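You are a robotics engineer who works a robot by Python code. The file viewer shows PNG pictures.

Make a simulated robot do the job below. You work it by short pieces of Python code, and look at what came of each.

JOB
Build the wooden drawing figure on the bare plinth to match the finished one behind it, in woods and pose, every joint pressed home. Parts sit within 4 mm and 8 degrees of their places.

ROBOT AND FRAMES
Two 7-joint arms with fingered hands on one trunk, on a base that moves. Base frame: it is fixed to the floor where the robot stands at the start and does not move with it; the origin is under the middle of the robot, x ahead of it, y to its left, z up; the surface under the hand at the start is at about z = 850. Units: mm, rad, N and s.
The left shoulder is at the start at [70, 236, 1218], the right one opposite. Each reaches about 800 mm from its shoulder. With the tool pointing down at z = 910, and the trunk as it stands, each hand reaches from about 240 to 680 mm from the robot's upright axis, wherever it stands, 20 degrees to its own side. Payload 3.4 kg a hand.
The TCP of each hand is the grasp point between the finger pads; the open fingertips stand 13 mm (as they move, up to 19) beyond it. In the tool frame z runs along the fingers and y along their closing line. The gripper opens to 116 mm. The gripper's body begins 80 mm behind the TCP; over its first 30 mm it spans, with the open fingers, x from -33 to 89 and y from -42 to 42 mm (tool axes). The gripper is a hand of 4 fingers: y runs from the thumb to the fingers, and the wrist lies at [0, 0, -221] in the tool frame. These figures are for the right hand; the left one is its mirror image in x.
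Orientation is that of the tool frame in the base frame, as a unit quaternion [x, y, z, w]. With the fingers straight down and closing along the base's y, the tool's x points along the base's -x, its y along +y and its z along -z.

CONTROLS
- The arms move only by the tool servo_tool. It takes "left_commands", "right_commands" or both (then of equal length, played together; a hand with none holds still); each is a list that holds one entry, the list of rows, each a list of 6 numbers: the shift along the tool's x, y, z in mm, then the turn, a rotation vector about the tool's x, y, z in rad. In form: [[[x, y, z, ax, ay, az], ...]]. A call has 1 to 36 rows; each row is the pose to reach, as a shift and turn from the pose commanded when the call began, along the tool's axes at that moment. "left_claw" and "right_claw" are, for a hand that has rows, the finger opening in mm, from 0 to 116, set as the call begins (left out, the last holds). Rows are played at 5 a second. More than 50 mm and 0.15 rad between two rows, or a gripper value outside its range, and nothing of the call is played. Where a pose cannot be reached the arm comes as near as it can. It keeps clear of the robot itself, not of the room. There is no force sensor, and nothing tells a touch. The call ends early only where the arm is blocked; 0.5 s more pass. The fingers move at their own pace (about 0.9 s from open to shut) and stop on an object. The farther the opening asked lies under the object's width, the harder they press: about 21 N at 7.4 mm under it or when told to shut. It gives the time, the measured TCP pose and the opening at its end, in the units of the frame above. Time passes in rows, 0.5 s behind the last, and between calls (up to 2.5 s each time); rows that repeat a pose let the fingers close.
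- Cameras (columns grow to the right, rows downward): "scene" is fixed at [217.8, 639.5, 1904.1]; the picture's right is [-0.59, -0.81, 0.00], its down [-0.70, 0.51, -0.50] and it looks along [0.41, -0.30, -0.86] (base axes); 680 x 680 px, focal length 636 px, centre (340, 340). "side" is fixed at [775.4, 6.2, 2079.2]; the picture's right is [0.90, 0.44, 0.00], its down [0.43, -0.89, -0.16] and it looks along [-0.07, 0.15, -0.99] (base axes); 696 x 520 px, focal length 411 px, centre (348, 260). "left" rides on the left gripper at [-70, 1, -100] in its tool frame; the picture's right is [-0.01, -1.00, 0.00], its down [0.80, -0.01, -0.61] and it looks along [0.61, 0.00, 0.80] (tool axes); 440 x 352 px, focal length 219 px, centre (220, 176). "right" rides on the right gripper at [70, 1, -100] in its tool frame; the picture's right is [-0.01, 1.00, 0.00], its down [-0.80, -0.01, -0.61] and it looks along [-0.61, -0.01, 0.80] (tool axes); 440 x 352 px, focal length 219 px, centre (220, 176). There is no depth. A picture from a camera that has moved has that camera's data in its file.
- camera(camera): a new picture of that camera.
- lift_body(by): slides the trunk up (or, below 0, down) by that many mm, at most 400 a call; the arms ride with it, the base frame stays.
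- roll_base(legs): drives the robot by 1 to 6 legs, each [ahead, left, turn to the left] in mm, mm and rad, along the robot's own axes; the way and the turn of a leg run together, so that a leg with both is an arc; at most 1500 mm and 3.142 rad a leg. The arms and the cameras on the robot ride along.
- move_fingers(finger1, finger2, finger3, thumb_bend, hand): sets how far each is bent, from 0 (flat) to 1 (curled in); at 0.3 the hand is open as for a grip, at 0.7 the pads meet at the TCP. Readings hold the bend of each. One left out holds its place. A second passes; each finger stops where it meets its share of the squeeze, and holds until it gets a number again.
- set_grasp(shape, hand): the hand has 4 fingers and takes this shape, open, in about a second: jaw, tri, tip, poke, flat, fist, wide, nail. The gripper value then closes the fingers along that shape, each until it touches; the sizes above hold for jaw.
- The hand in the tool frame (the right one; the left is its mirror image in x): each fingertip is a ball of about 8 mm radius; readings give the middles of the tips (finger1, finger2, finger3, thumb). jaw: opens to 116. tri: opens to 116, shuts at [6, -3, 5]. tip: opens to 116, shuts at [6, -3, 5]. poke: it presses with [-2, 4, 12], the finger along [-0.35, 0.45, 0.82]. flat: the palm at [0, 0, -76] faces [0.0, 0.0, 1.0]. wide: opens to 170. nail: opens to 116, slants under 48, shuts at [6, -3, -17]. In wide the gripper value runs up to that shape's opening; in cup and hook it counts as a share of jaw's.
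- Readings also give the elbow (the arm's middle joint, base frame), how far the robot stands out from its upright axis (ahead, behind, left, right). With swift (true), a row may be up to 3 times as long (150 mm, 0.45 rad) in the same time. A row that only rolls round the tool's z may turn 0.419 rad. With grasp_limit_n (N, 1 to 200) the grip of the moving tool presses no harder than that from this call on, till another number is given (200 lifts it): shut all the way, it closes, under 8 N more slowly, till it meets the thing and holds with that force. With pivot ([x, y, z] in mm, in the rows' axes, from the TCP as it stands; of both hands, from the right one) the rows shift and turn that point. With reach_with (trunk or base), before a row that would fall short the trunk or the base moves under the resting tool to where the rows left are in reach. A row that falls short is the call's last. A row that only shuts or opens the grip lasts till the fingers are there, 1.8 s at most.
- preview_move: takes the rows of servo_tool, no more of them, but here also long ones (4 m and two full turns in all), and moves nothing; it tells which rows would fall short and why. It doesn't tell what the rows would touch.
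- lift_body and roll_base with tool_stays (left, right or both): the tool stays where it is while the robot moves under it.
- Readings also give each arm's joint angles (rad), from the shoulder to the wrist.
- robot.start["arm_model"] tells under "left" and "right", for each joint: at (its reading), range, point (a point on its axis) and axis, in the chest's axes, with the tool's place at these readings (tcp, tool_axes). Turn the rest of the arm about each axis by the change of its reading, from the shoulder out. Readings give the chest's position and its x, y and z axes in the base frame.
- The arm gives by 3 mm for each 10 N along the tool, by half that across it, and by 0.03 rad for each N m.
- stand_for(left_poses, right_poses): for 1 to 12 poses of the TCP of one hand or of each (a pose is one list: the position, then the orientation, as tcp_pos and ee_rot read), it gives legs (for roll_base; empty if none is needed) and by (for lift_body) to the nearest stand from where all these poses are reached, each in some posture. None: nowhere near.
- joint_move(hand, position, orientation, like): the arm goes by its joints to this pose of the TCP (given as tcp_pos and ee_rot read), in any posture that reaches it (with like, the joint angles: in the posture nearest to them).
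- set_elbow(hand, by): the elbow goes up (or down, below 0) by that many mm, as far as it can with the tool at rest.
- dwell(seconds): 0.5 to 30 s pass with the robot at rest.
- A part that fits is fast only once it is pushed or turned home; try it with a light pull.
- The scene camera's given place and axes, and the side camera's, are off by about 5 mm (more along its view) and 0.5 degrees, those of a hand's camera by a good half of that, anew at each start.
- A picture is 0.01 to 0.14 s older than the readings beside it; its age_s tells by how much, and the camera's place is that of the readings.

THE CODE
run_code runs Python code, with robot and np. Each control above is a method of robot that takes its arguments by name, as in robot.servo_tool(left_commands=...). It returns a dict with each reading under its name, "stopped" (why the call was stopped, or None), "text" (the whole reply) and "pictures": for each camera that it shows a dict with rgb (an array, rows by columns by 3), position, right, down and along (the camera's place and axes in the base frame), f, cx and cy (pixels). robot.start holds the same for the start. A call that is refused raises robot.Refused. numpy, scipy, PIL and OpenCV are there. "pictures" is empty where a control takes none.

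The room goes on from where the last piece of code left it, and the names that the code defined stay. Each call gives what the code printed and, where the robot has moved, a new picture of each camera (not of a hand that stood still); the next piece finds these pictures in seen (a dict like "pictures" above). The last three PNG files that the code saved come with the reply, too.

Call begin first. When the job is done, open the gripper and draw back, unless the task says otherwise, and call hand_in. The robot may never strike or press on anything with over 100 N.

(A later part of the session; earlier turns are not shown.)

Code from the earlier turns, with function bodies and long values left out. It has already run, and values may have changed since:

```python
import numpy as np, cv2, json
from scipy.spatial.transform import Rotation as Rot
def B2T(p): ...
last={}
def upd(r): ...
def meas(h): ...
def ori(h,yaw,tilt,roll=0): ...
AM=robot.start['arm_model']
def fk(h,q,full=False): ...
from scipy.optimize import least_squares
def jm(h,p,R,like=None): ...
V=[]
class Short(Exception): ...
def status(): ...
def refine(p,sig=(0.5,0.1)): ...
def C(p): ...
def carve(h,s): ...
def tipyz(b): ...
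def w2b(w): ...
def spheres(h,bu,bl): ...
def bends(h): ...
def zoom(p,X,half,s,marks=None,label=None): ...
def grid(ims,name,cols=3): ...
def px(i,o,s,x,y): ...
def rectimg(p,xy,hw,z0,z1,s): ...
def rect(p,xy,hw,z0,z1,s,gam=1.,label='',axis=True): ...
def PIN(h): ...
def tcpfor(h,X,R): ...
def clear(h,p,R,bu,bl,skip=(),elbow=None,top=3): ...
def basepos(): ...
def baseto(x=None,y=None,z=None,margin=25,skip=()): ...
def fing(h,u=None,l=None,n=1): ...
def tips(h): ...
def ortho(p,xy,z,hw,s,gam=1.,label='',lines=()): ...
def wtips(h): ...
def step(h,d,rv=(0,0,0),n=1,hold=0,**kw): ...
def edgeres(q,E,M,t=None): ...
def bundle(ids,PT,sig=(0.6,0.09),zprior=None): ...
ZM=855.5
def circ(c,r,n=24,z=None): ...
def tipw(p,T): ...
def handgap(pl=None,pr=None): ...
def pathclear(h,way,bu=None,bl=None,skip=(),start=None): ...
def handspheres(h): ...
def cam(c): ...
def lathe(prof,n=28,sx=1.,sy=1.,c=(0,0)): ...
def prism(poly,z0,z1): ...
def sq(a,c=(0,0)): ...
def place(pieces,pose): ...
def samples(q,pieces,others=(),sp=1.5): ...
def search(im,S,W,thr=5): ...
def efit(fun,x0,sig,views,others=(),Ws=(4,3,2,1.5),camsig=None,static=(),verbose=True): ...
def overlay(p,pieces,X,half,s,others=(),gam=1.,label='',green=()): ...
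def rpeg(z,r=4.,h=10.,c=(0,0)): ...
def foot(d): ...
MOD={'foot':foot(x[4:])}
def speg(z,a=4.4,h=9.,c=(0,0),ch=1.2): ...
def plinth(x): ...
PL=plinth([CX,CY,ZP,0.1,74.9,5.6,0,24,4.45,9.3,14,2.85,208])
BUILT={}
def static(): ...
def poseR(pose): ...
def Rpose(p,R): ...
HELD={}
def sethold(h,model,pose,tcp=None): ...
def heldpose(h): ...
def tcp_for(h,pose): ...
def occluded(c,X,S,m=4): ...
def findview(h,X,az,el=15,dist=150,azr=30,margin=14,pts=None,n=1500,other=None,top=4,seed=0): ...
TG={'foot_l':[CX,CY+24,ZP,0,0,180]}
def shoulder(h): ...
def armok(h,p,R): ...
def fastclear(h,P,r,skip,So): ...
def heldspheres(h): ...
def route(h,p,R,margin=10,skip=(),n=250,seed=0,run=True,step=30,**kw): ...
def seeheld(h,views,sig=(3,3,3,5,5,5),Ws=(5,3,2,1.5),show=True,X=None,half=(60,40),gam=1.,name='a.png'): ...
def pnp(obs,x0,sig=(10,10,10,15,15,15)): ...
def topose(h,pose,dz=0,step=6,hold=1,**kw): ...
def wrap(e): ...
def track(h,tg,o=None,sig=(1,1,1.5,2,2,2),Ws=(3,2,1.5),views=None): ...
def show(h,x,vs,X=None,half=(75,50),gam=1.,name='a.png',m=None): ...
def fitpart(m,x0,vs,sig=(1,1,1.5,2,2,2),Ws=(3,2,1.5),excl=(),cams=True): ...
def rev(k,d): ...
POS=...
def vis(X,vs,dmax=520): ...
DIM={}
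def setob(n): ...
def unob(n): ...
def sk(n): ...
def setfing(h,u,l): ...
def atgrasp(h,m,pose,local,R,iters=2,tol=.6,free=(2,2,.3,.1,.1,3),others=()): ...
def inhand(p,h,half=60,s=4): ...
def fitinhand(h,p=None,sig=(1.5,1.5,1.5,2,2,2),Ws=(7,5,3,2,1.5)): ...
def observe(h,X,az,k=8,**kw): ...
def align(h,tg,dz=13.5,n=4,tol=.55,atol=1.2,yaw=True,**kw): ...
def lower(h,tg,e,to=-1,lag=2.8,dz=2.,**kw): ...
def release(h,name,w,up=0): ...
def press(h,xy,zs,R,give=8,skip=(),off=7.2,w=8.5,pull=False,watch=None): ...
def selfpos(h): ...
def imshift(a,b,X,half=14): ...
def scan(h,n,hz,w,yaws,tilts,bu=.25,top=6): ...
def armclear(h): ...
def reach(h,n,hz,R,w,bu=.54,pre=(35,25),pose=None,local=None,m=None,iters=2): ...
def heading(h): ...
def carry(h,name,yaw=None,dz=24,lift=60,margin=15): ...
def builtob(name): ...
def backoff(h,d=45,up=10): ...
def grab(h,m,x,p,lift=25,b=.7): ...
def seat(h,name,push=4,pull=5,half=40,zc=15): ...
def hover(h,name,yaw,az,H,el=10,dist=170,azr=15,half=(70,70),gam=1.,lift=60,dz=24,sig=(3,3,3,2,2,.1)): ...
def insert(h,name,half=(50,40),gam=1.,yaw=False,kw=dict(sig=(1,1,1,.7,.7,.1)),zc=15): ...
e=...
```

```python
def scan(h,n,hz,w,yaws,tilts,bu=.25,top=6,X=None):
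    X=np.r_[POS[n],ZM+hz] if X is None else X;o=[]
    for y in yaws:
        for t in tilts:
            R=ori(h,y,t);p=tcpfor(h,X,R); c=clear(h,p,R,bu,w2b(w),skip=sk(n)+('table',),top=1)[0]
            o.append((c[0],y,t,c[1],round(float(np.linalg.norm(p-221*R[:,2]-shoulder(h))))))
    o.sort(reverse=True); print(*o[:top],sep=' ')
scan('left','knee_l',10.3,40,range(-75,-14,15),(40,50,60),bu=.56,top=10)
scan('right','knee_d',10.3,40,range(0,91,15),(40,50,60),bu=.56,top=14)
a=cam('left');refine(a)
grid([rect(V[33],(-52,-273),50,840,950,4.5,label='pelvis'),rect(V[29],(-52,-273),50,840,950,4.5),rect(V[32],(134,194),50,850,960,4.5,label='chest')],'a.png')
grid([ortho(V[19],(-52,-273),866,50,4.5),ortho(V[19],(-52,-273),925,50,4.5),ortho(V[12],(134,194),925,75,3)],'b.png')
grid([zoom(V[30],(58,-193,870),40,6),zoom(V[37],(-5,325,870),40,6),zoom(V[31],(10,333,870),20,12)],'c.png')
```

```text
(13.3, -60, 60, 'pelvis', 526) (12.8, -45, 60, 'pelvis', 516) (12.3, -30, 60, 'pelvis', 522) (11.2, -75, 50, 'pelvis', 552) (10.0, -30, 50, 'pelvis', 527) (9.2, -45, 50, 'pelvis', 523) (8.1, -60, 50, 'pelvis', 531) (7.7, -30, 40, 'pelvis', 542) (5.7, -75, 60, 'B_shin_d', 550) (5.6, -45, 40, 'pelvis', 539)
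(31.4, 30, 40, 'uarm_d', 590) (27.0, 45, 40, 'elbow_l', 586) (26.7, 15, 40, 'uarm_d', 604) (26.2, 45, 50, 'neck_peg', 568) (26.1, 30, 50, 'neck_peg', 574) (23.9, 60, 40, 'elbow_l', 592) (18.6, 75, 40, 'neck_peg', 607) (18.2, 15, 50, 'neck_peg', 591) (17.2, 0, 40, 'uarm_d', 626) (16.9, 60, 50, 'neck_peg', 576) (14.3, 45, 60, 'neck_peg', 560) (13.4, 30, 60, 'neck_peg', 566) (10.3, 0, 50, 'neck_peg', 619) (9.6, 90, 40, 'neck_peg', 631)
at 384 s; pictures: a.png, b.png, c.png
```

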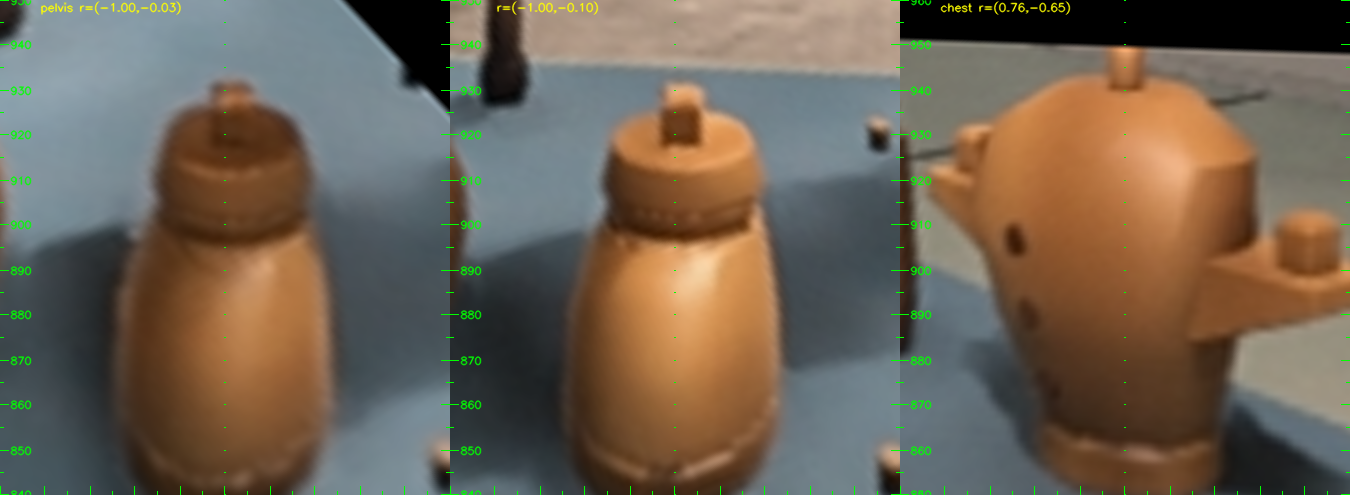

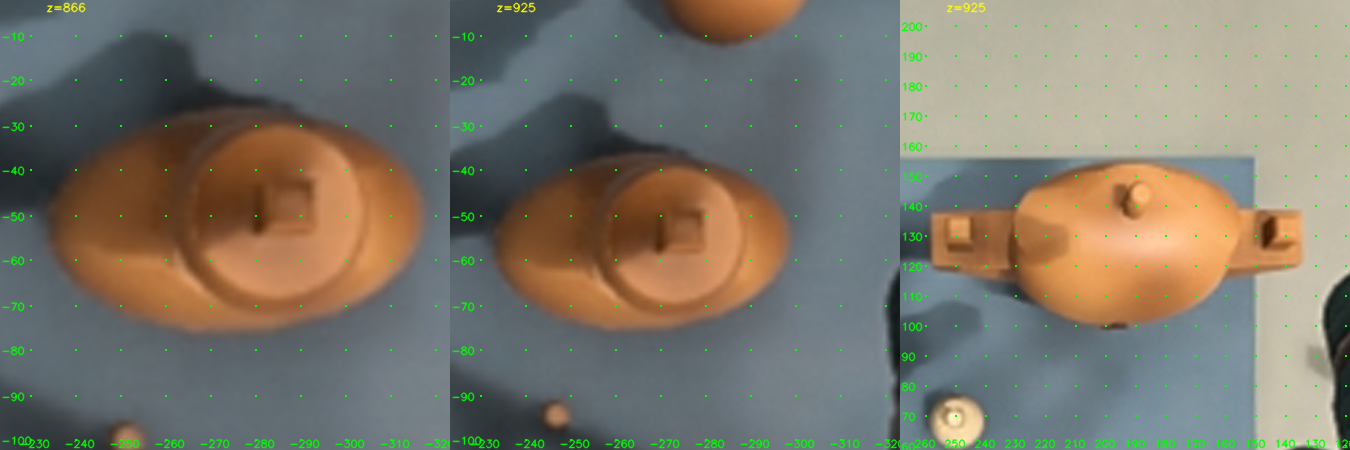

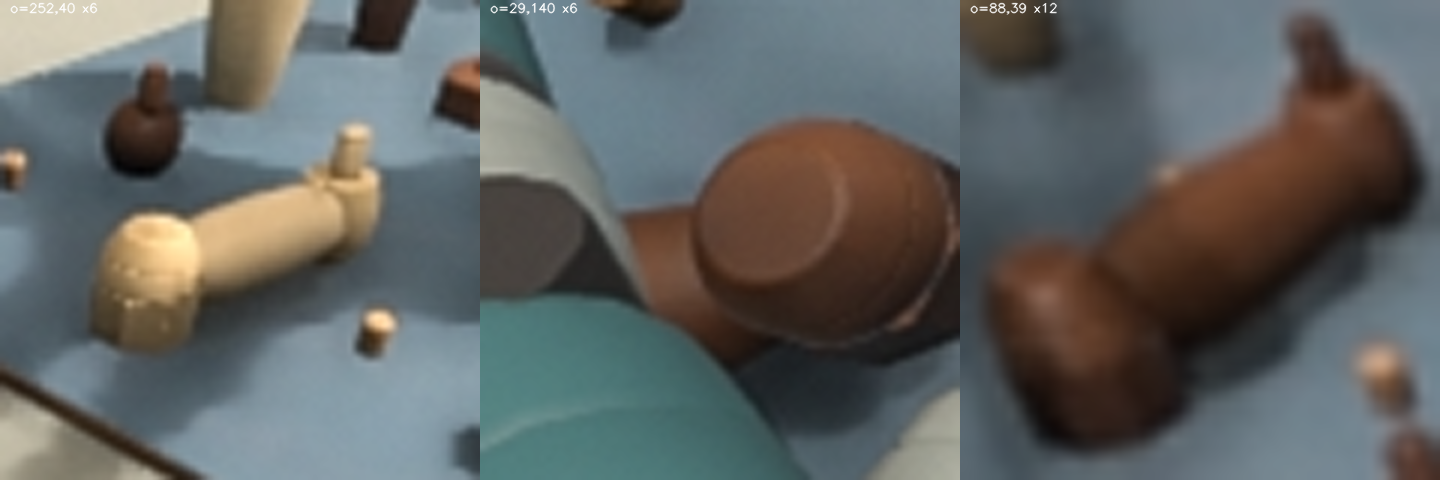

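```python
route('left',(-110,-40,980),ori('left',-40,62))
upd(robot.set_elbow(hand='left',by=90));status()
x,p=reach('left','knee_l',11,ori('left',-45,58),40,bu=.56,pre=(15,40))
status()
```

```text
base [-554.14    1.41] 0.1 chest z 1269.8
left [-109.4   -38.61  979.5 ] q [1.895, 0.138, -2.55, 2.152, -0.18, -1.018, -2.295] elbow [-219.  253. 1335.] w 115.3
right [ -30.25 -379.86 1130.8 ] q [1.621, 1.653, -1.606, 1.915, -1.272, 0.749, -1.97] elbow [-480. -512. 1272.] w 47.4
n 22 extra [-0.5  0.   1.4 -0.1 -0.1  0.1] part [ -29.76 -185.29  856.03    0.02   -0.02    0.02] to go [-2.15 -0.78  2.58]
n 17 extra [ 0.8 -0.2  0.6 -0.   0.  -0.1] part [ -31.62 -185.79  856.07    0.     -0.03    0.23] to go [-1.53  0.14 -1.02]
n 22 extra [ 0.6 -0.7  0.6  0.   0.   0. ] part [ -30.02 -185.46  856.07   -0.     -0.01    0.14] to go [ 1.26  1.56 -1.07]
[(4.8, 'table'), (5.9, 'knee_l'), (12.8, 'pelvis')]
base [-554.14    1.41] 0.1 chest z 1268.5
left [ -27.22 -190.27  887.1 ] q [1.403, -0.176, -2.321, 1.21, -0.026, -0.529, -2.627] elbow [-224.  168. 1207.] w 41.5
right [ -29.54 -379.38 1130.7 ] q [1.632, 1.653, -1.609, 1.916, -1.274, 0.754, -1.965] elbow [-480. -513. 1268.] w 47.4
at 396 s; pictures: scene, left, side, a.png
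```

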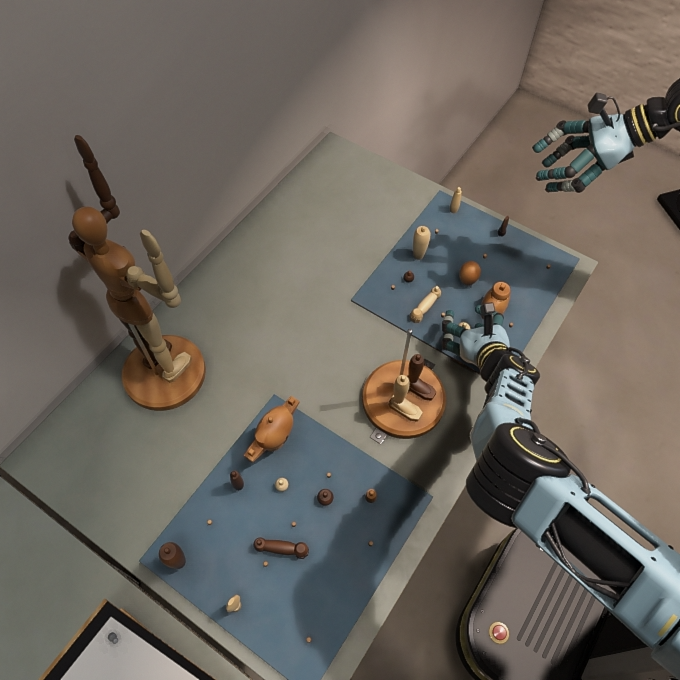

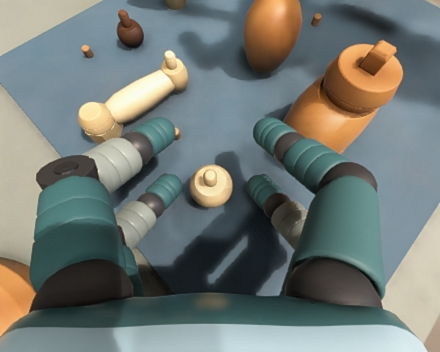

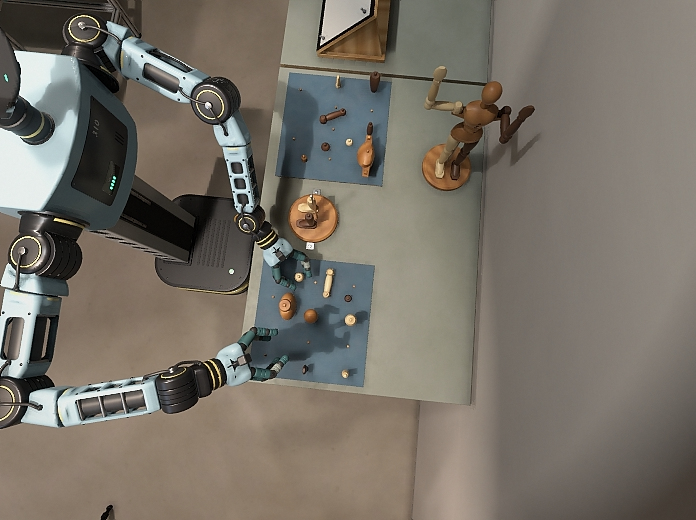

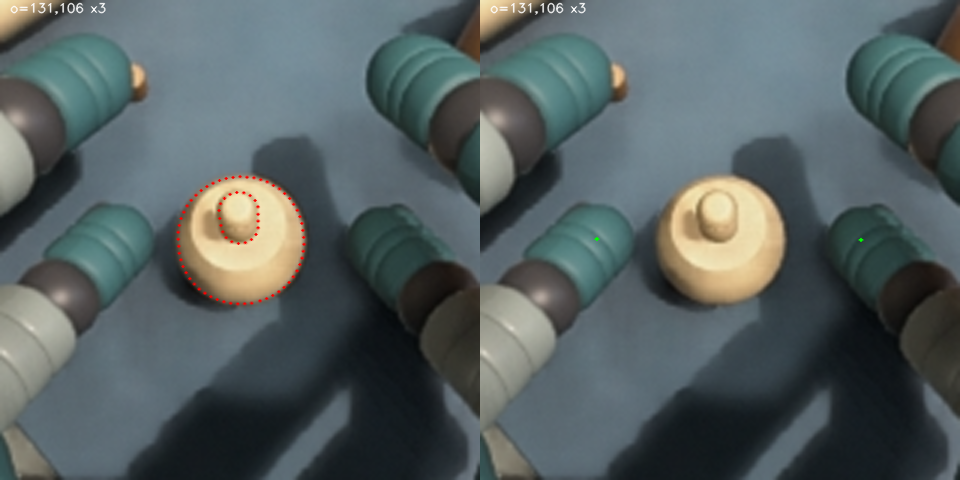

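```python
step('left',(.7,.9,-.8),hold=1)
x,p=atgrasp('left','knee',x,(0,0,11),None,iters=0,free=(1,1,.3,.1,.1,1))
a,b=grab('left','knee',x,p,lift=30); unob('knee_l')
c=fitinhand('left',sig=(.7,.7,.7,3,3,.1))
grid([zoom(a,x[:3]+[0,0,11],40,5),inhand(c,'left',40,5)],'a.png')
```

```text
n 22 extra [ 0.5 -1.1  1.2  0.1 -0.   0. ] part [ -30.13 -185.4   856.09   -0.01   -0.02    0.35] to go [0.72 0.7  0.17]
closed [ 18.7  18.7   6.6  19.1 -19.1   7.6] [0.56, 0.62, 0.62, 0.57]
lifted [ 18.7  18.7   6.6  19.1 -19.1   7.6]
fit [ -31.03 -185.46  886.76   -1.2     0.45    0.36] sd [0.21 0.2  0.4  0.67 0.75 0.1 ] n/med [(89, 0.18)]
in-hand change [-1.5  -0.43  0.63 -1.2   0.47  0.  ]
at 400 s; pictures: scene, left, side, a.png
```

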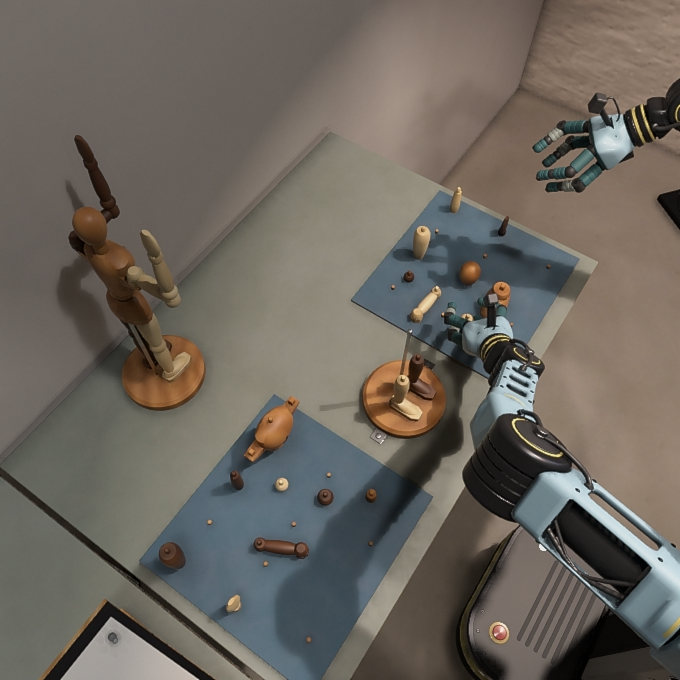

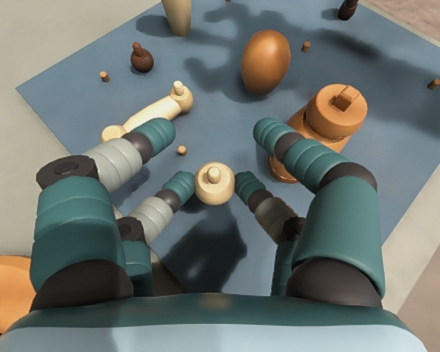

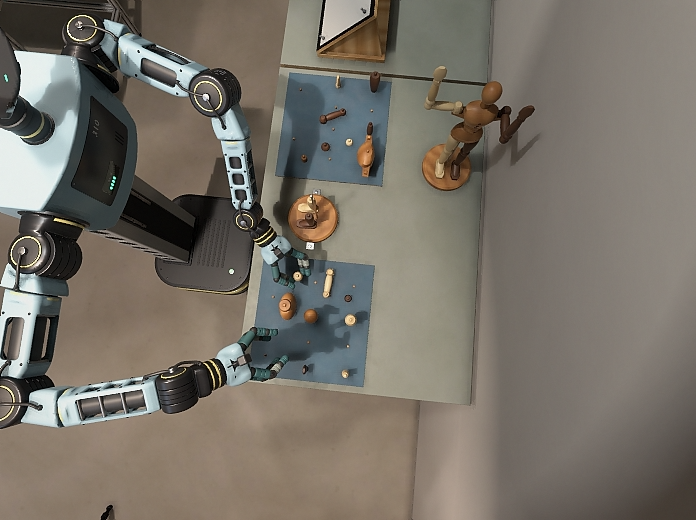

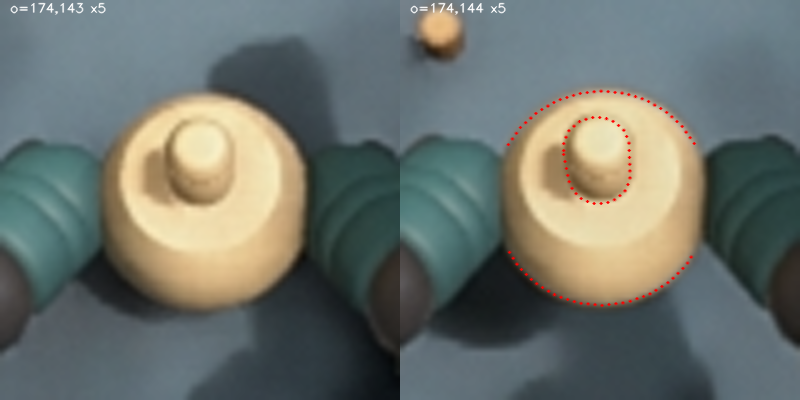

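```python
step('left',(0,0,40),n=3)
route('left',(-110,60,1040),ori('left',-55,58),margin=15)
status()
x,e,vs=hover('left','knee_l',-62,50,20,el=8,dist=160,azr=20,half=(45,45),lift=0,sig=(3,3,3,1,1,.1));status()
```

```text
base [-554.14    1.41] 0.1 chest z 1267.6
left [-108.78   60.77 1037.5 ] q [2.089, 0.909, -2.562, 2.3, -0.293, -0.276, -2.806] elbow [-318.  438. 1339.] w 41.6
right [ -29.21 -379.07 1130.8 ] q [1.632, 1.651, -1.611, 1.911, -1.269, 0.756, -1.972] elbow [-482. -511. 1269.] w 47.4
  skip [ 62.  10. 161.  -0.  18.] right hand would fall short: row 6, 7 (row 6: joint 7 at its end (1 is at the shoulder); short by 13.0 mm and 
  skip [ 67.   8. 182. -10.  19.] right hand would fall short: row 6, 7 (row 6: joint 7 at its end (1 is at the shoulder); short by 15.0 mm and 
  skip [ 64.  10. 184.  -9.  15.] right hand would fall short: row 6, 7 (row 6: joint 7 at its end (1 is at the shoulder); short by 16.0 mm and 
  skip [ 66.   9. 183. -11.  23.] right hand would fall short: row 7 (row 7: joint 7 at its end (1 is at the shoulder); short by 50.0 mm and 0.1
  skip [ 63.  10. 221.   5.  13.] right hand would fall short: row 5, 6 (row 5: joint 7 at its end (1 is at the shoulder); short by 7.0 mm and 0
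  skip [ 64.   9. 239.   2.  17.] right hand would fall short: row 6 (row 6: joint 7 at its end (1 is at the shoulder); short by 56.0 mm and 0.1
  skip [ 63.   9. 253. -11.  14.] right hand would fall short: row 3, 4, 5, 6 (row 3: joint 7 at its end (1 is at the shoulder); short by 41.0 m
Traceback (most recent call last):
  File "code71", line 5, in <module>
    x,e,vs=hover('left','knee_l',-62,50,20,el=8,dist=160,azr=20,half=(45,45),lift=0,sig=(3,3,3,1,1,.1));status()
           ~~~~~^^^^^^^^^^^^^^^^^^^^^^^^^^^^^^^^^^^^^^^^^^^^^^^^^^^^^^^^^^^^^^^^^^^^^^^^^^^^^^^^^^^^^^^
  File "code65", line 6, in hover
    observe(o,X+[0,0,min(30,H/2+10)],az,el=el,dist=dist,azr=azr,pts=[X+[0,0,z] for z in(-5,8,20,H+dz+6)])
    ~~~~~~~^^^^^^^^^^^^^^^^^^^^^^^^^^^^^^^^^^^^^^^^^^^^^^^^^^^^^^^^^^^^^^^^^^^^^^^^^^^^^^^^^^^^^^^^^^^^^^
  File "code52", line 10, in observe
    raise Short('no view')
Short: no view
at 407 s; pictures: scene, right, left, side
```

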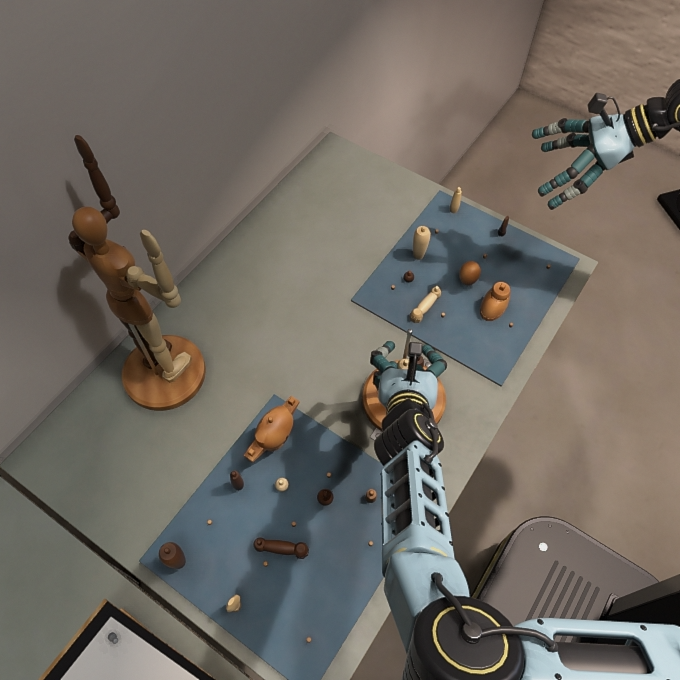

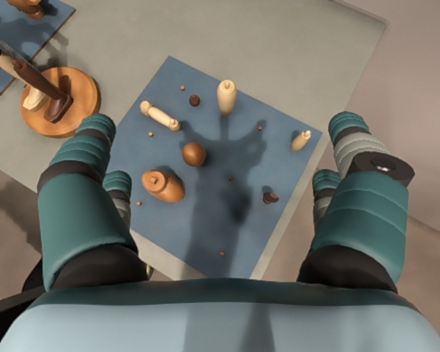

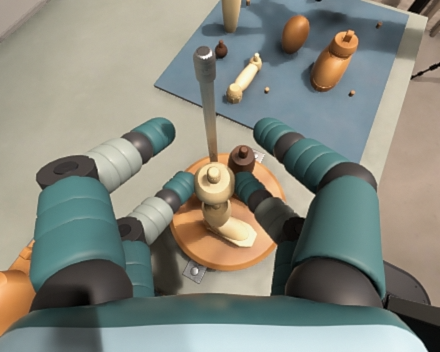

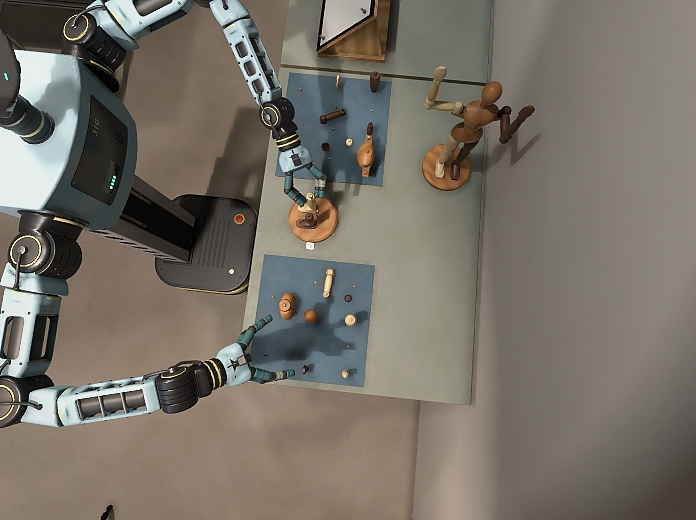

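```python
def flip(h,p=None,R=None):
    q=np.array(last[h+'_joint angles']); s=1 if q[4]<0 else -1
    q2=q.copy(); q2[4]+=s*np.pi; q2[5]*=-1; q2[6]+=np.pi*(1 if q[6]<0 else -1)
    p0,R0=meas(h); jm(h,p0 if p is None else p,R0 if R is None else R,like=q2); print(q,'->',last[h+'_joint angles'])
route('right',(-40,-330,1160),ori('right',35,70))
flip('right')
def watch(h,name,az,H,el=10,dist=170,azr=15,half=(70,70),gam=1.,dz=24,sig=(3,3,3,2,2,.1),pz=None):
    o='left' if h=='right' else 'right'; X=np.array(TG[name][:3])
    observe(o,X+[0,0,min(30,H/2+10)],az,el=el,dist=dist,azr=azr,pts=[X+[0,0,z] for z in(pz or (-5,8,20,H+dz+6))])
    x,e,vs=track(h,TG[name],sig=sig,Ws=(7,5,3,2,1.5));print('hover',e)
    show(h,x,vs,X+[0,0,H/2+10],half=half,gam=gam); return x,e,vs
x,e,vs=watch('left','knee_l',45,20,el=8,dist=160,azr=20,half=(45,45),sig=(3,3,3,1,1,.1),pz=(-5,8,20));status()
```

```text
[ 1.66  1.76 -1.74  2.07 -0.87  0.41 -2.39] -> [1.546, 1.763, -1.644, 2.073, 2.337, -0.387, 0.703]
  skip [ 65.   8. 160.  -8.  21.] right hand would fall short: row 2, 3, 4, 5, 6, 7 (row 2: joint 3, 5 at its end (1 is at the shoulder); short 
  skip [ 62.   8. 182. -10.  19.] right hand would fall short: row 2, 3, 4, 5, 6 (row 2: joint 3, 5 at its end (1 is at the shoulder); short by 
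  skip [ 65.  11. 202. -10.  18.] right hand would fall short: row 2, 3, 4, 5, 6 (row 2: joint 3, 5 at its end (1 is at the shoulder); short by 
Traceback (most recent call last):
  File "code72", line 13, in <module>
    x,e,vs=watch('left','knee_l',45,20,el=8,dist=160,azr=20,half=(45,45),sig=(3,3,3,1,1,.1),pz=(-5,8,20));status()
           ~~~~~^^^^^^^^^^^^^^^^^^^^^^^^^^^^^^^^^^^^^^^^^^^^^^^^^^^^^^^^^^^^^^^^^^^^^^^^^^^^^^^^^^^^^^^^^
  File "code72", line 10, in watch
    observe(o,X+[0,0,min(30,H/2+10)],az,el=el,dist=dist,azr=azr,pts=[X+[0,0,z] for z in(pz or (-5,8,20,H+dz+6))])
    ~~~~~~~^^^^^^^^^^^^^^^^^^^^^^^^^^^^^^^^^^^^^^^^^^^^^^^^^^^^^^^^^^^^^^^^^^^^^^^^^^^^^^^^^^^^^^^^^^^^^^^^^^^^^^
  File "code52", line 10, in observe
    raise Short('no view')
Short: no view
at 412 s; pictures: scene, right, side
```

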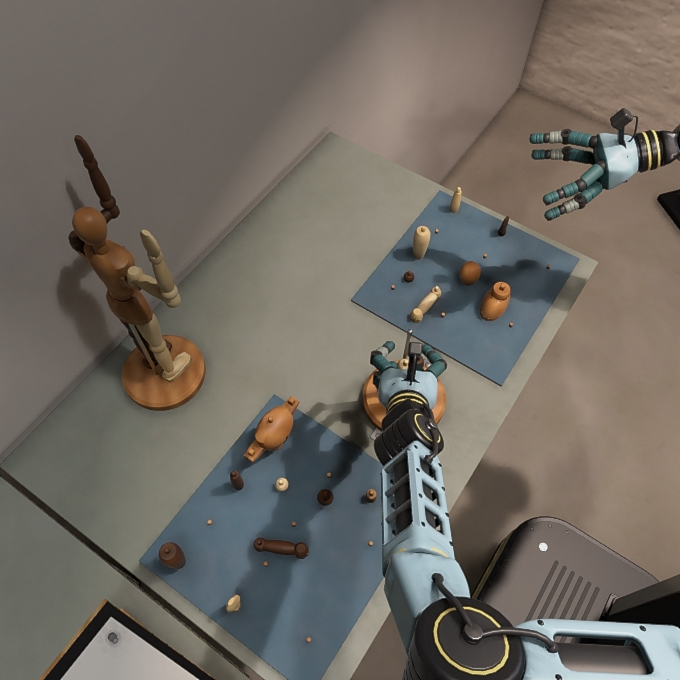

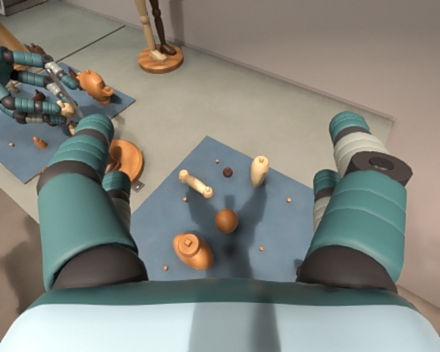

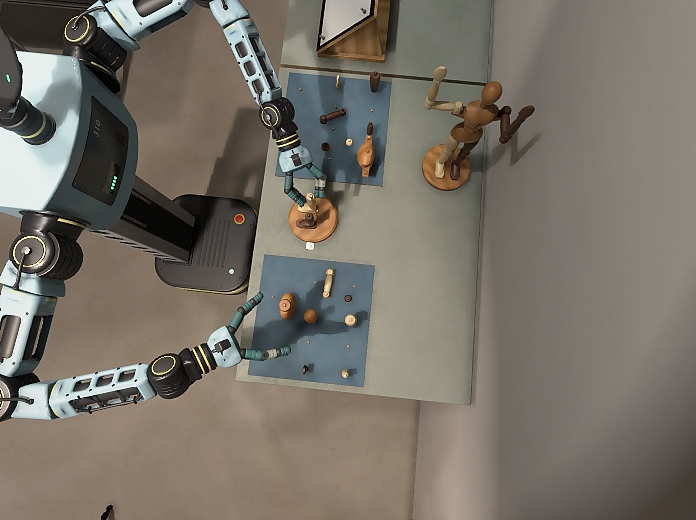

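```python
src=r'''
def fkc(h,q):
    "arm model, shifted so that it agrees with the reading now"
    P,Q,pts=fk(h,q,True); return P,Q,pts[3]
def iknear(h,p,R,q0,w=3.,wm=6.):
    rg=np.array(AM[h]['range']); mid=rg.mean(1); half=(rg[:,1]-rg[:,0])/2
    def f(q):
        P,Q=fk(h,q); return np.r_[P-p,200*Rot.from_matrix(Q@R.T).as_rotvec(),w*.2*(q-q0),wm*.3*((q-mid)/half)**5]
    a=least_squares(f,np.clip(q0,rg[:,0]+.01,rg[:,1]-.01),bounds=(rg[:,0],rg[:,1]),max_nfev=40)
    return (a.x if np.linalg.norm(a.fun[:6])<1.5 else None)
def qmargin(h,q):
    rg=np.array(AM[h]['range']); m=np.minimum(q-rg[:,0],rg[:,1]-q); m[3]+=.25; return m.min()
def otherspheres(h):
    o='left' if h=='right' else 'right'; po,Ro=meas(o); Sh=heldspheres(o); w=po-221*Ro[:,2]; e=B2T(last[o+'_elbow'])
    return np.vstack([handspheres(o),np.c_[Sh[:,:3]@Ro.T+po,Sh[:,3]],np.c_[w+(e-w)*np.linspace(.2,1,5)[:,None],[50]*5]])
def qclear(h,q,S,So,skip=()):
    P,Q,e=fkc(h,q); X=S[:,:3]@Q.T+P; w=P-221*Q[:,2]; X=np.vstack([X,w+(e-w)*np.linspace(.15,1,7)[:,None]]); r=np.r_[S[:,3],[50]*6,65]
    return fastclear(h,X,r,skip,So),P,e
def postures(h,p,R,n=14,seed=0,skip=()):
    rng=np.random.default_rng(seed); S=np.vstack([spheres(h,*bends(h)),heldspheres(h)]); So=otherspheres(h); out=[]; sh=shoulder(h); s=1 if h=='left' else -1
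    for i in range(n):
        a=rng.uniform(0,1.7); q0=np.array([a,rng.uniform(.5,1.3),-a*1.1-.1,1.8,rng.uniform(-2.5,2.5),rng.uniform(-1,1),rng.uniform(-2.5,2.5)])
        q=iknear(h,p,R,q0,w=1.5)
        if q is None: continue
        c,P,e=qclear(h,q,S[-3:] if False else S,So,skip)
        if s*(e[1]-sh[1])<-20 and e[0]<sh[0]+200: continue
        out.append((min(qmargin(h,q),.7)-abs(q[2]+1.1)*.08,q,c,e))
    out.sort(key=lambda o:-o[0]); return out
def jroute(h,p,R,margin=35,skip=(),seed=0,**kw):
    rng=np.random.default_rng(seed); p=np.asarray(p,float); qc=np.array(last[h+'_joint angles']); S=np.vstack([spheres(h,*bends(h)),heldspheres(h)]); So=otherspheres(h)
    c0=qclear(h,qc,S,So)[0]; p0=meas(h)[0]
    for sc,qg,c,e in postures(h,p,R,skip=skip)[:5]:
        if sc<.1 or c<0: continue
        for k in range(14):
            ps=p-R[:,2]*rng.uniform(10,110)+[0,0,rng.uniform(10,60+10*k)]
            if not armok(h,ps,R): continue
            qs=iknear(h,ps,R,qg)
            if qs is None or np.abs(qs-qg).max()>.9 or qmargin(h,qs)<.12: continue
            ok=True
            for t in np.linspace(0,1,25)[::-1]:
                cc,P,e=qclear(h,qc+(qs-qc)*t,S,So)
                if cc<min(margin,c0-2+60*t) or P[2]<min(p0[2],ps[2])-45: ok=False;break
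            if not ok: continue
            try: jm(h,ps,R,like=qs)
            except robot.Refused as ex: print('refused',str(ex)[:150]); continue
            print('jm',qs,'->',last[h+'_joint angles'])
            return route(h,p,R,skip=skip,**kw)
    raise Short('no joint route')
def goto(h,p,R,**kw):
    try: return route(h,p,R,**kw)
    except Short as e:
        if 'goal' in str(e) or 'OFF' in str(e) or 'time_s' in str(e): raise
        print('  straight:',str(e)[:100]); kw.pop('n',None); m=kw.pop('margin',10)
        return jroute(h,p,R,skip=kw.pop('skip',()),**kw)
def observe(h,X,az,k=5,**kw):
    cs=findview(h,X,az,top=k,n=2500,**kw)
    for f in(route,jroute):
        for c in cs[:3]:
            try:
                f(h,c[1],c[2],**(dict(margin=13,n=120) if f is route else {})); print('view',c[3]); return c
            except Short as e:
                print('  skip',c[3],str(e)[:80])
                if 'OFF' in str(e) or 'time_s' in str(e): raise
    raise Short('no view')
'''
open('lib8.py','w').write(src);exec(src)
x,e,vs=watch('left','knee_l',55,20,el=8,dist=160,azr=15,half=(45,45),sig=(3,3,3,1,1,.1),pz=(-5,8,20));status()
```

```text
skip [ 64.  10. 161.  -0.  18.] right hand would fall short: row 2, 3, 4, 5, 6, 7 (row 2: joint 3, 5 at its end 
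  skip [ 64.  11. 160.  -2.  23.] right hand would fall short: row 2, 3, 4, 5, 6, 7 (row 2: joint 3, 5 at its end 
  skip [ 67.   8. 182. -10.  19.] right hand would fall short: row 2, 3, 4, 5, 6 (row 2: joint 3, 5 at its end (1 
refused it found no way there; nothing moved
refused it found no way there; nothing moved
refused it found no way there; nothing moved
refused it found no way there; nothing moved
refused it found no way there; nothing moved
refused it found no way there; nothing moved
refused it found no way there; nothing moved
refused it found no way there; nothing moved
refused it found no way there; nothing moved
refused it found no way there; nothing moved
refused it found no way there; nothing moved
refused it found no way there; nothing moved
refused it found no way there; nothing moved
refused it found no way there; nothing moved
refused it found no way there; nothing moved
refused it found no way there; nothing moved
refused it found no way there; nothing moved
refused it found no way there; nothing moved
refused it found no way there; nothing moved
refused it found no way there; nothing moved
refused it found no way there; nothing moved
  skip [ 64.  10. 161.  -0.  18.] no joint route
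jm [ 0.83  1.12 -1.5   1.81  0.58  0.61  2.01] -> [0.801, 1.124, -1.471, 1.822, 0.567, 0.604, 2.007]
view [ 64.  11. 160.  -2.  23.]
hover [ 3.21 -4.77 23.96 -0.11 -0.47 -0.21]
base [-554.14    1.41] 0.1 chest z 1265.4
left [  -6.19   13.11 1025.4 ] q [1.794, 0.681, -2.227, 1.782, -0.604, 0.047, -2.51] elbow [-262.  391. 1298.] w 41.7
right [-32.52 -26.79 959.1 ] q [0.766, 0.723, -1.48, 1.435, 0.548, 0.62, 1.957] elbow [-332. -399. 1106.] w 115.3
at 416 s; pictures: scene, right, side, a.png
```

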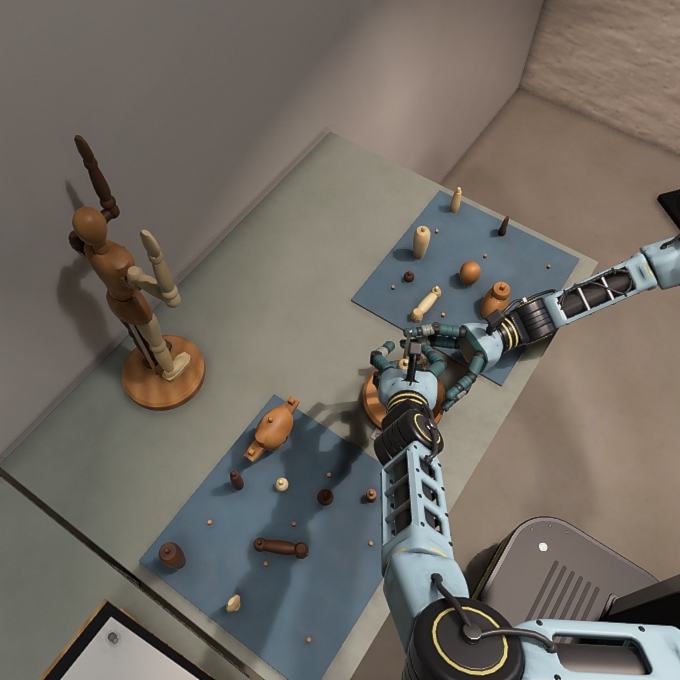

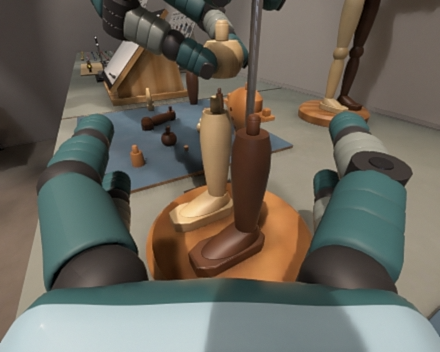

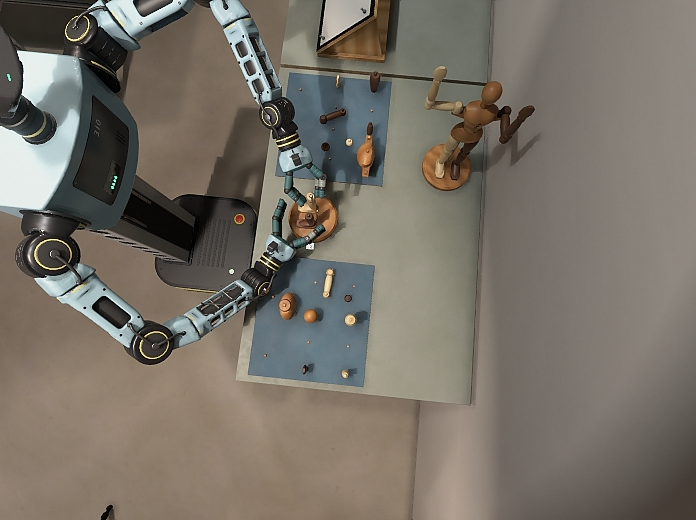

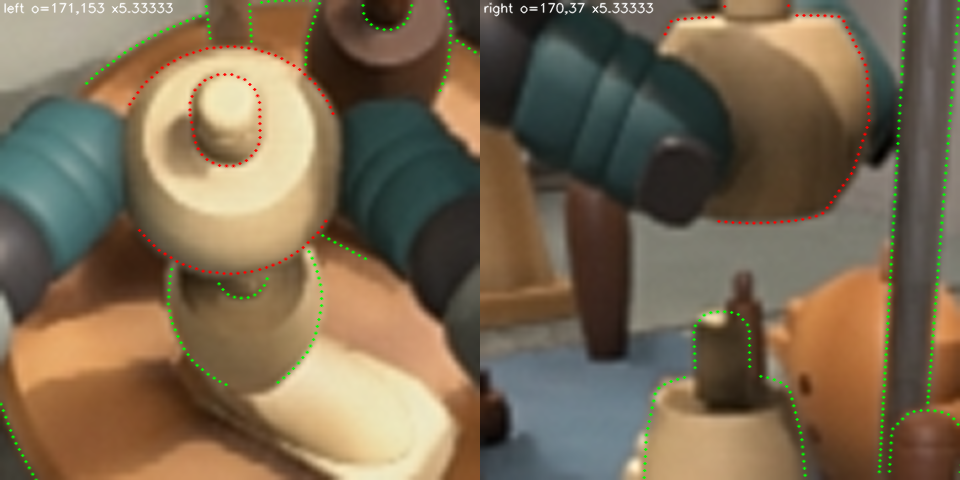

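```python
def refit(name,vs,h=None,sig=(.3,.3,.5,.6,.6,.01),top=None):
    m,pose=BUILT[name]; oth=PL+[P for k in BUILT if k!=name for P in place(MOD[BUILT[k][0]],BUILT[k][1])]
    if h in HELD: oth=oth+place(MOD[HELD[h][0]],heldpose(h))
    x=efit(lambda x:place(MOD[m],x),pose,sig,vs,others=oth,Ws=(2.5,1.5,1.5),verbose=False)
    t=place([np.array([(0,0,DIM[m][-3]) if top is None else top],float)],x)[0][0]; print('refit',name,wrap(x-TG[name]),'top',t)
    BUILT[name]=(m,x); return t
t=refit('shin_l',vs,'left'); refit('shin_d',vs,'left')
TG['knee_l'][:3]=list(t)
x,e,vs=insert('left','knee_l',half=(40,40),kw=dict(sig=(1,1,1,.7,.7,.1)),zc=10)
```

```text
refit shin_l [-0.43  0.22 -0.8   0.05  0.18 -0.  ] top [-10.69  22.8  972.27]
refit shin_d [-0.05 -0.11 -0.18 -0.1   0.1   0.  ] top [-10.42 -25.33 972.89]
align [-0.08 -0.66 14.39  0.13 -0.51 -0.21]
align [-0.73 -0.65 13.85  0.21  0.26 -0.01]
align [ 0.08 -0.03 13.86 -0.13 -0.13 -0.24]
cmd 11.9 err [ 0.15 -0.15 12.53 -0.61 -0.21 -0.02]
cmd 9.9 err [ 0.42 -0.06 10.08 -0.53 -0.17 -0.06]
cmd 7.9 err [ 0.37  0.02  8.18 -0.93 -0.29 -0.15]
cmd 5.9 err [ 0.36  0.17  6.28 -1.32 -0.96 -0.06]
cmd 3.9 err [ 0.14 -0.43  4.2  -1.42 -0.84 -0.06]
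cmd 1.9 err [ 0.2  -0.42  2.53 -1.46 -1.14  0.09]
cmd -0.1 err [ 0.27 -0.59  0.24 -1.19 -1.05  0.09]
cmd -1.0 err [ 0.18 -0.73 -0.06 -1.53 -0.3   0.09]
at 424 s; pictures: scene, left, side, b.png
```

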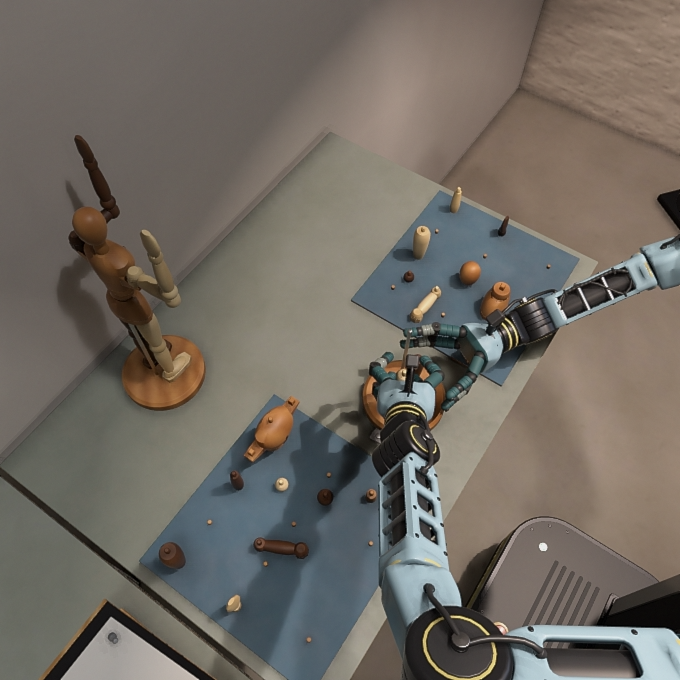

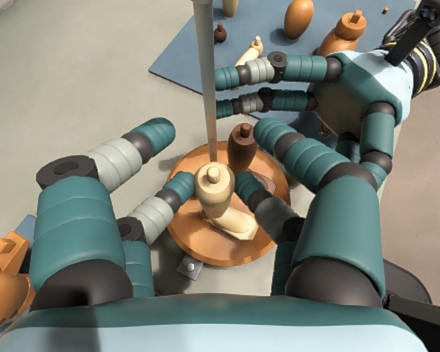

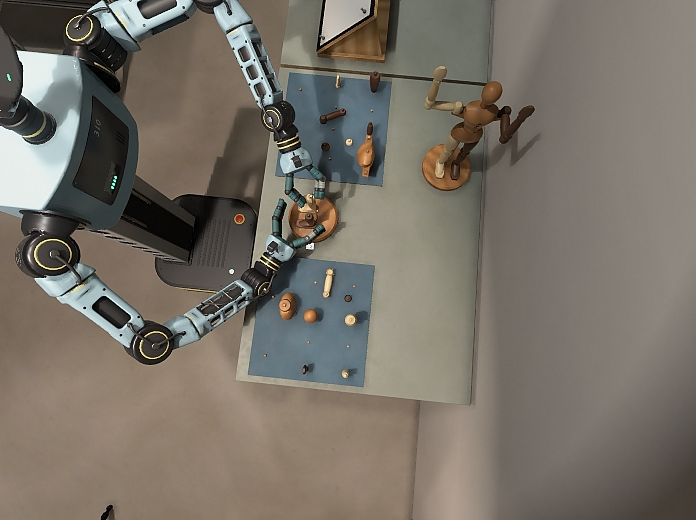

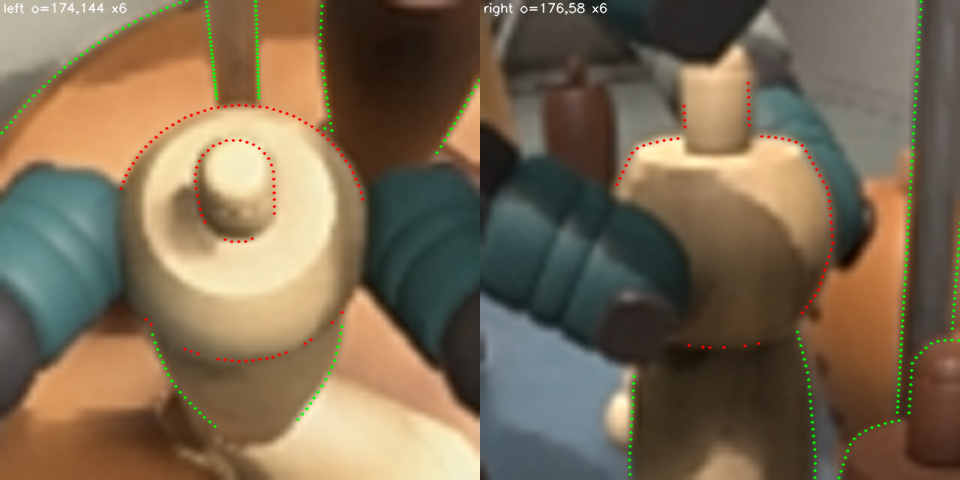

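```python
seat('left','knee_l',push=4.5,pull=4.5,half=32,zc=12)
```

```text
seat (cmd,meas) [(-2.2, -1.9), (-4.5, -6.2), (0.0, -3.3), (2.2, -0.6), (4.5, 2.7), (1.8, 1.1)]
at 427 s; pictures: scene, side, c.png
```

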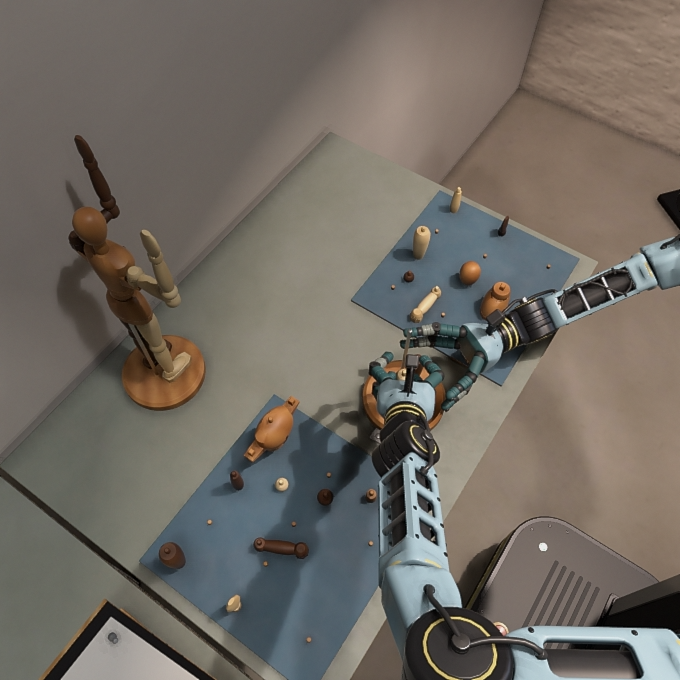

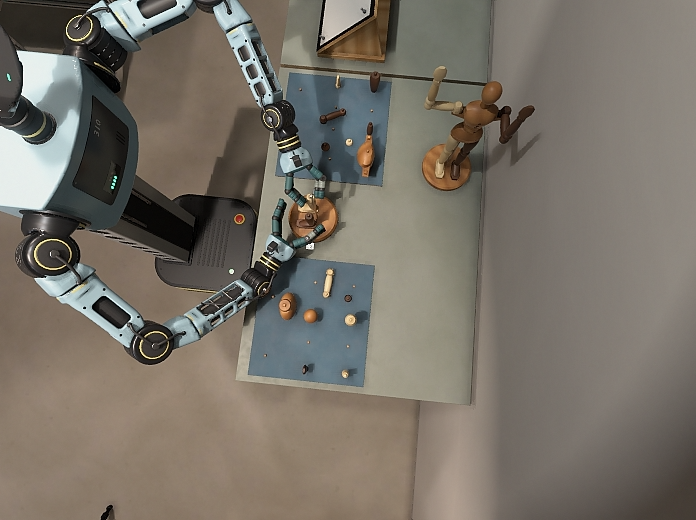

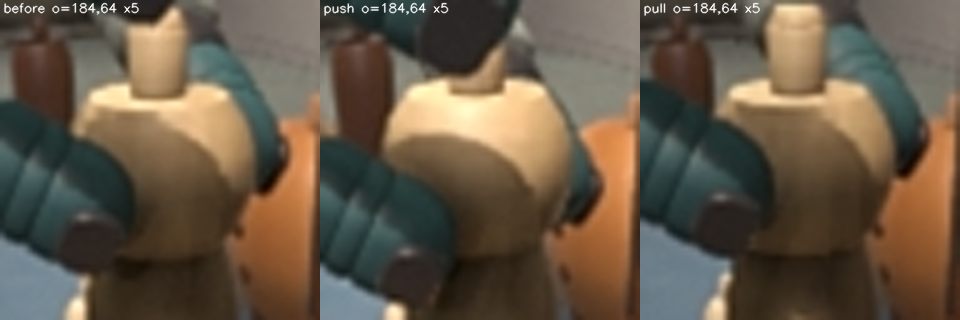

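```python
release('left','knee_l',40); builtob('knee_l'); backoff('left',50,15)
goto('left',(-30,360,1150),ori('left',-30,50))
backoff('right',70,20)
goto('right',(-130,-30,1010),ori('right',45,60))
baseto(-545,75,margin=15);status()
x,p=reach('right','knee_d',11,ori('right',42,54),40,bu=.56,pre=(10,45));status()
```

```text
base [-547.88   74.16] -0.2 chest z 1269.4
left [ -20.99  434.69 1148.2 ] q [2.307, 1.665, -2.194, 1.955, -1.379, 0.845, -1.848] elbow [-465.  584. 1258.] w 41.7
right [-119.77   44.02 1012.  ] q [0.061, 0.689, -0.648, 2.363, 0.405, -0.859, 1.796] elbow [-442. -321. 1049.] w 115.3
n 0 extra [0. 0. 0. 0. 0. 0.] part [  0.8  230.25 855.8   -0.    -0.     0.01] to go [-0.72 -0.67  1.29]
n 0 extra [0. 0. 0. 0. 0. 0.] part [  4.48 229.72 855.9    0.     0.01   0.  ] to go [ 3.25  0.99 -0.41]
n 0 extra [0. 0. 0. 0. 0. 0.] part [ -2.4  228.46 855.76   0.    -0.01  -0.04] to go [-6.29 -2.61 -0.14]
[(3.1, 'table'), (6.7, 'knee_d'), (17.6, 'knee_d_peg')]
base [-547.88   74.16] -0.1 chest z 1270.4
left [ -20.85  435.39 1149.4 ] q [2.307, 1.667, -2.194, 1.96, -1.384, 0.845, -1.843] elbow [-466.  582. 1257.] w 41.7
right [  9.48 235.99 885.  ] q [0.504, -0.122, -0.888, 1.154, 0.159, -0.644, 1.77] elbow [-334. -110. 1043.] w 42.0
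at 447 s; pictures: scene, right, left, side, a.png
```

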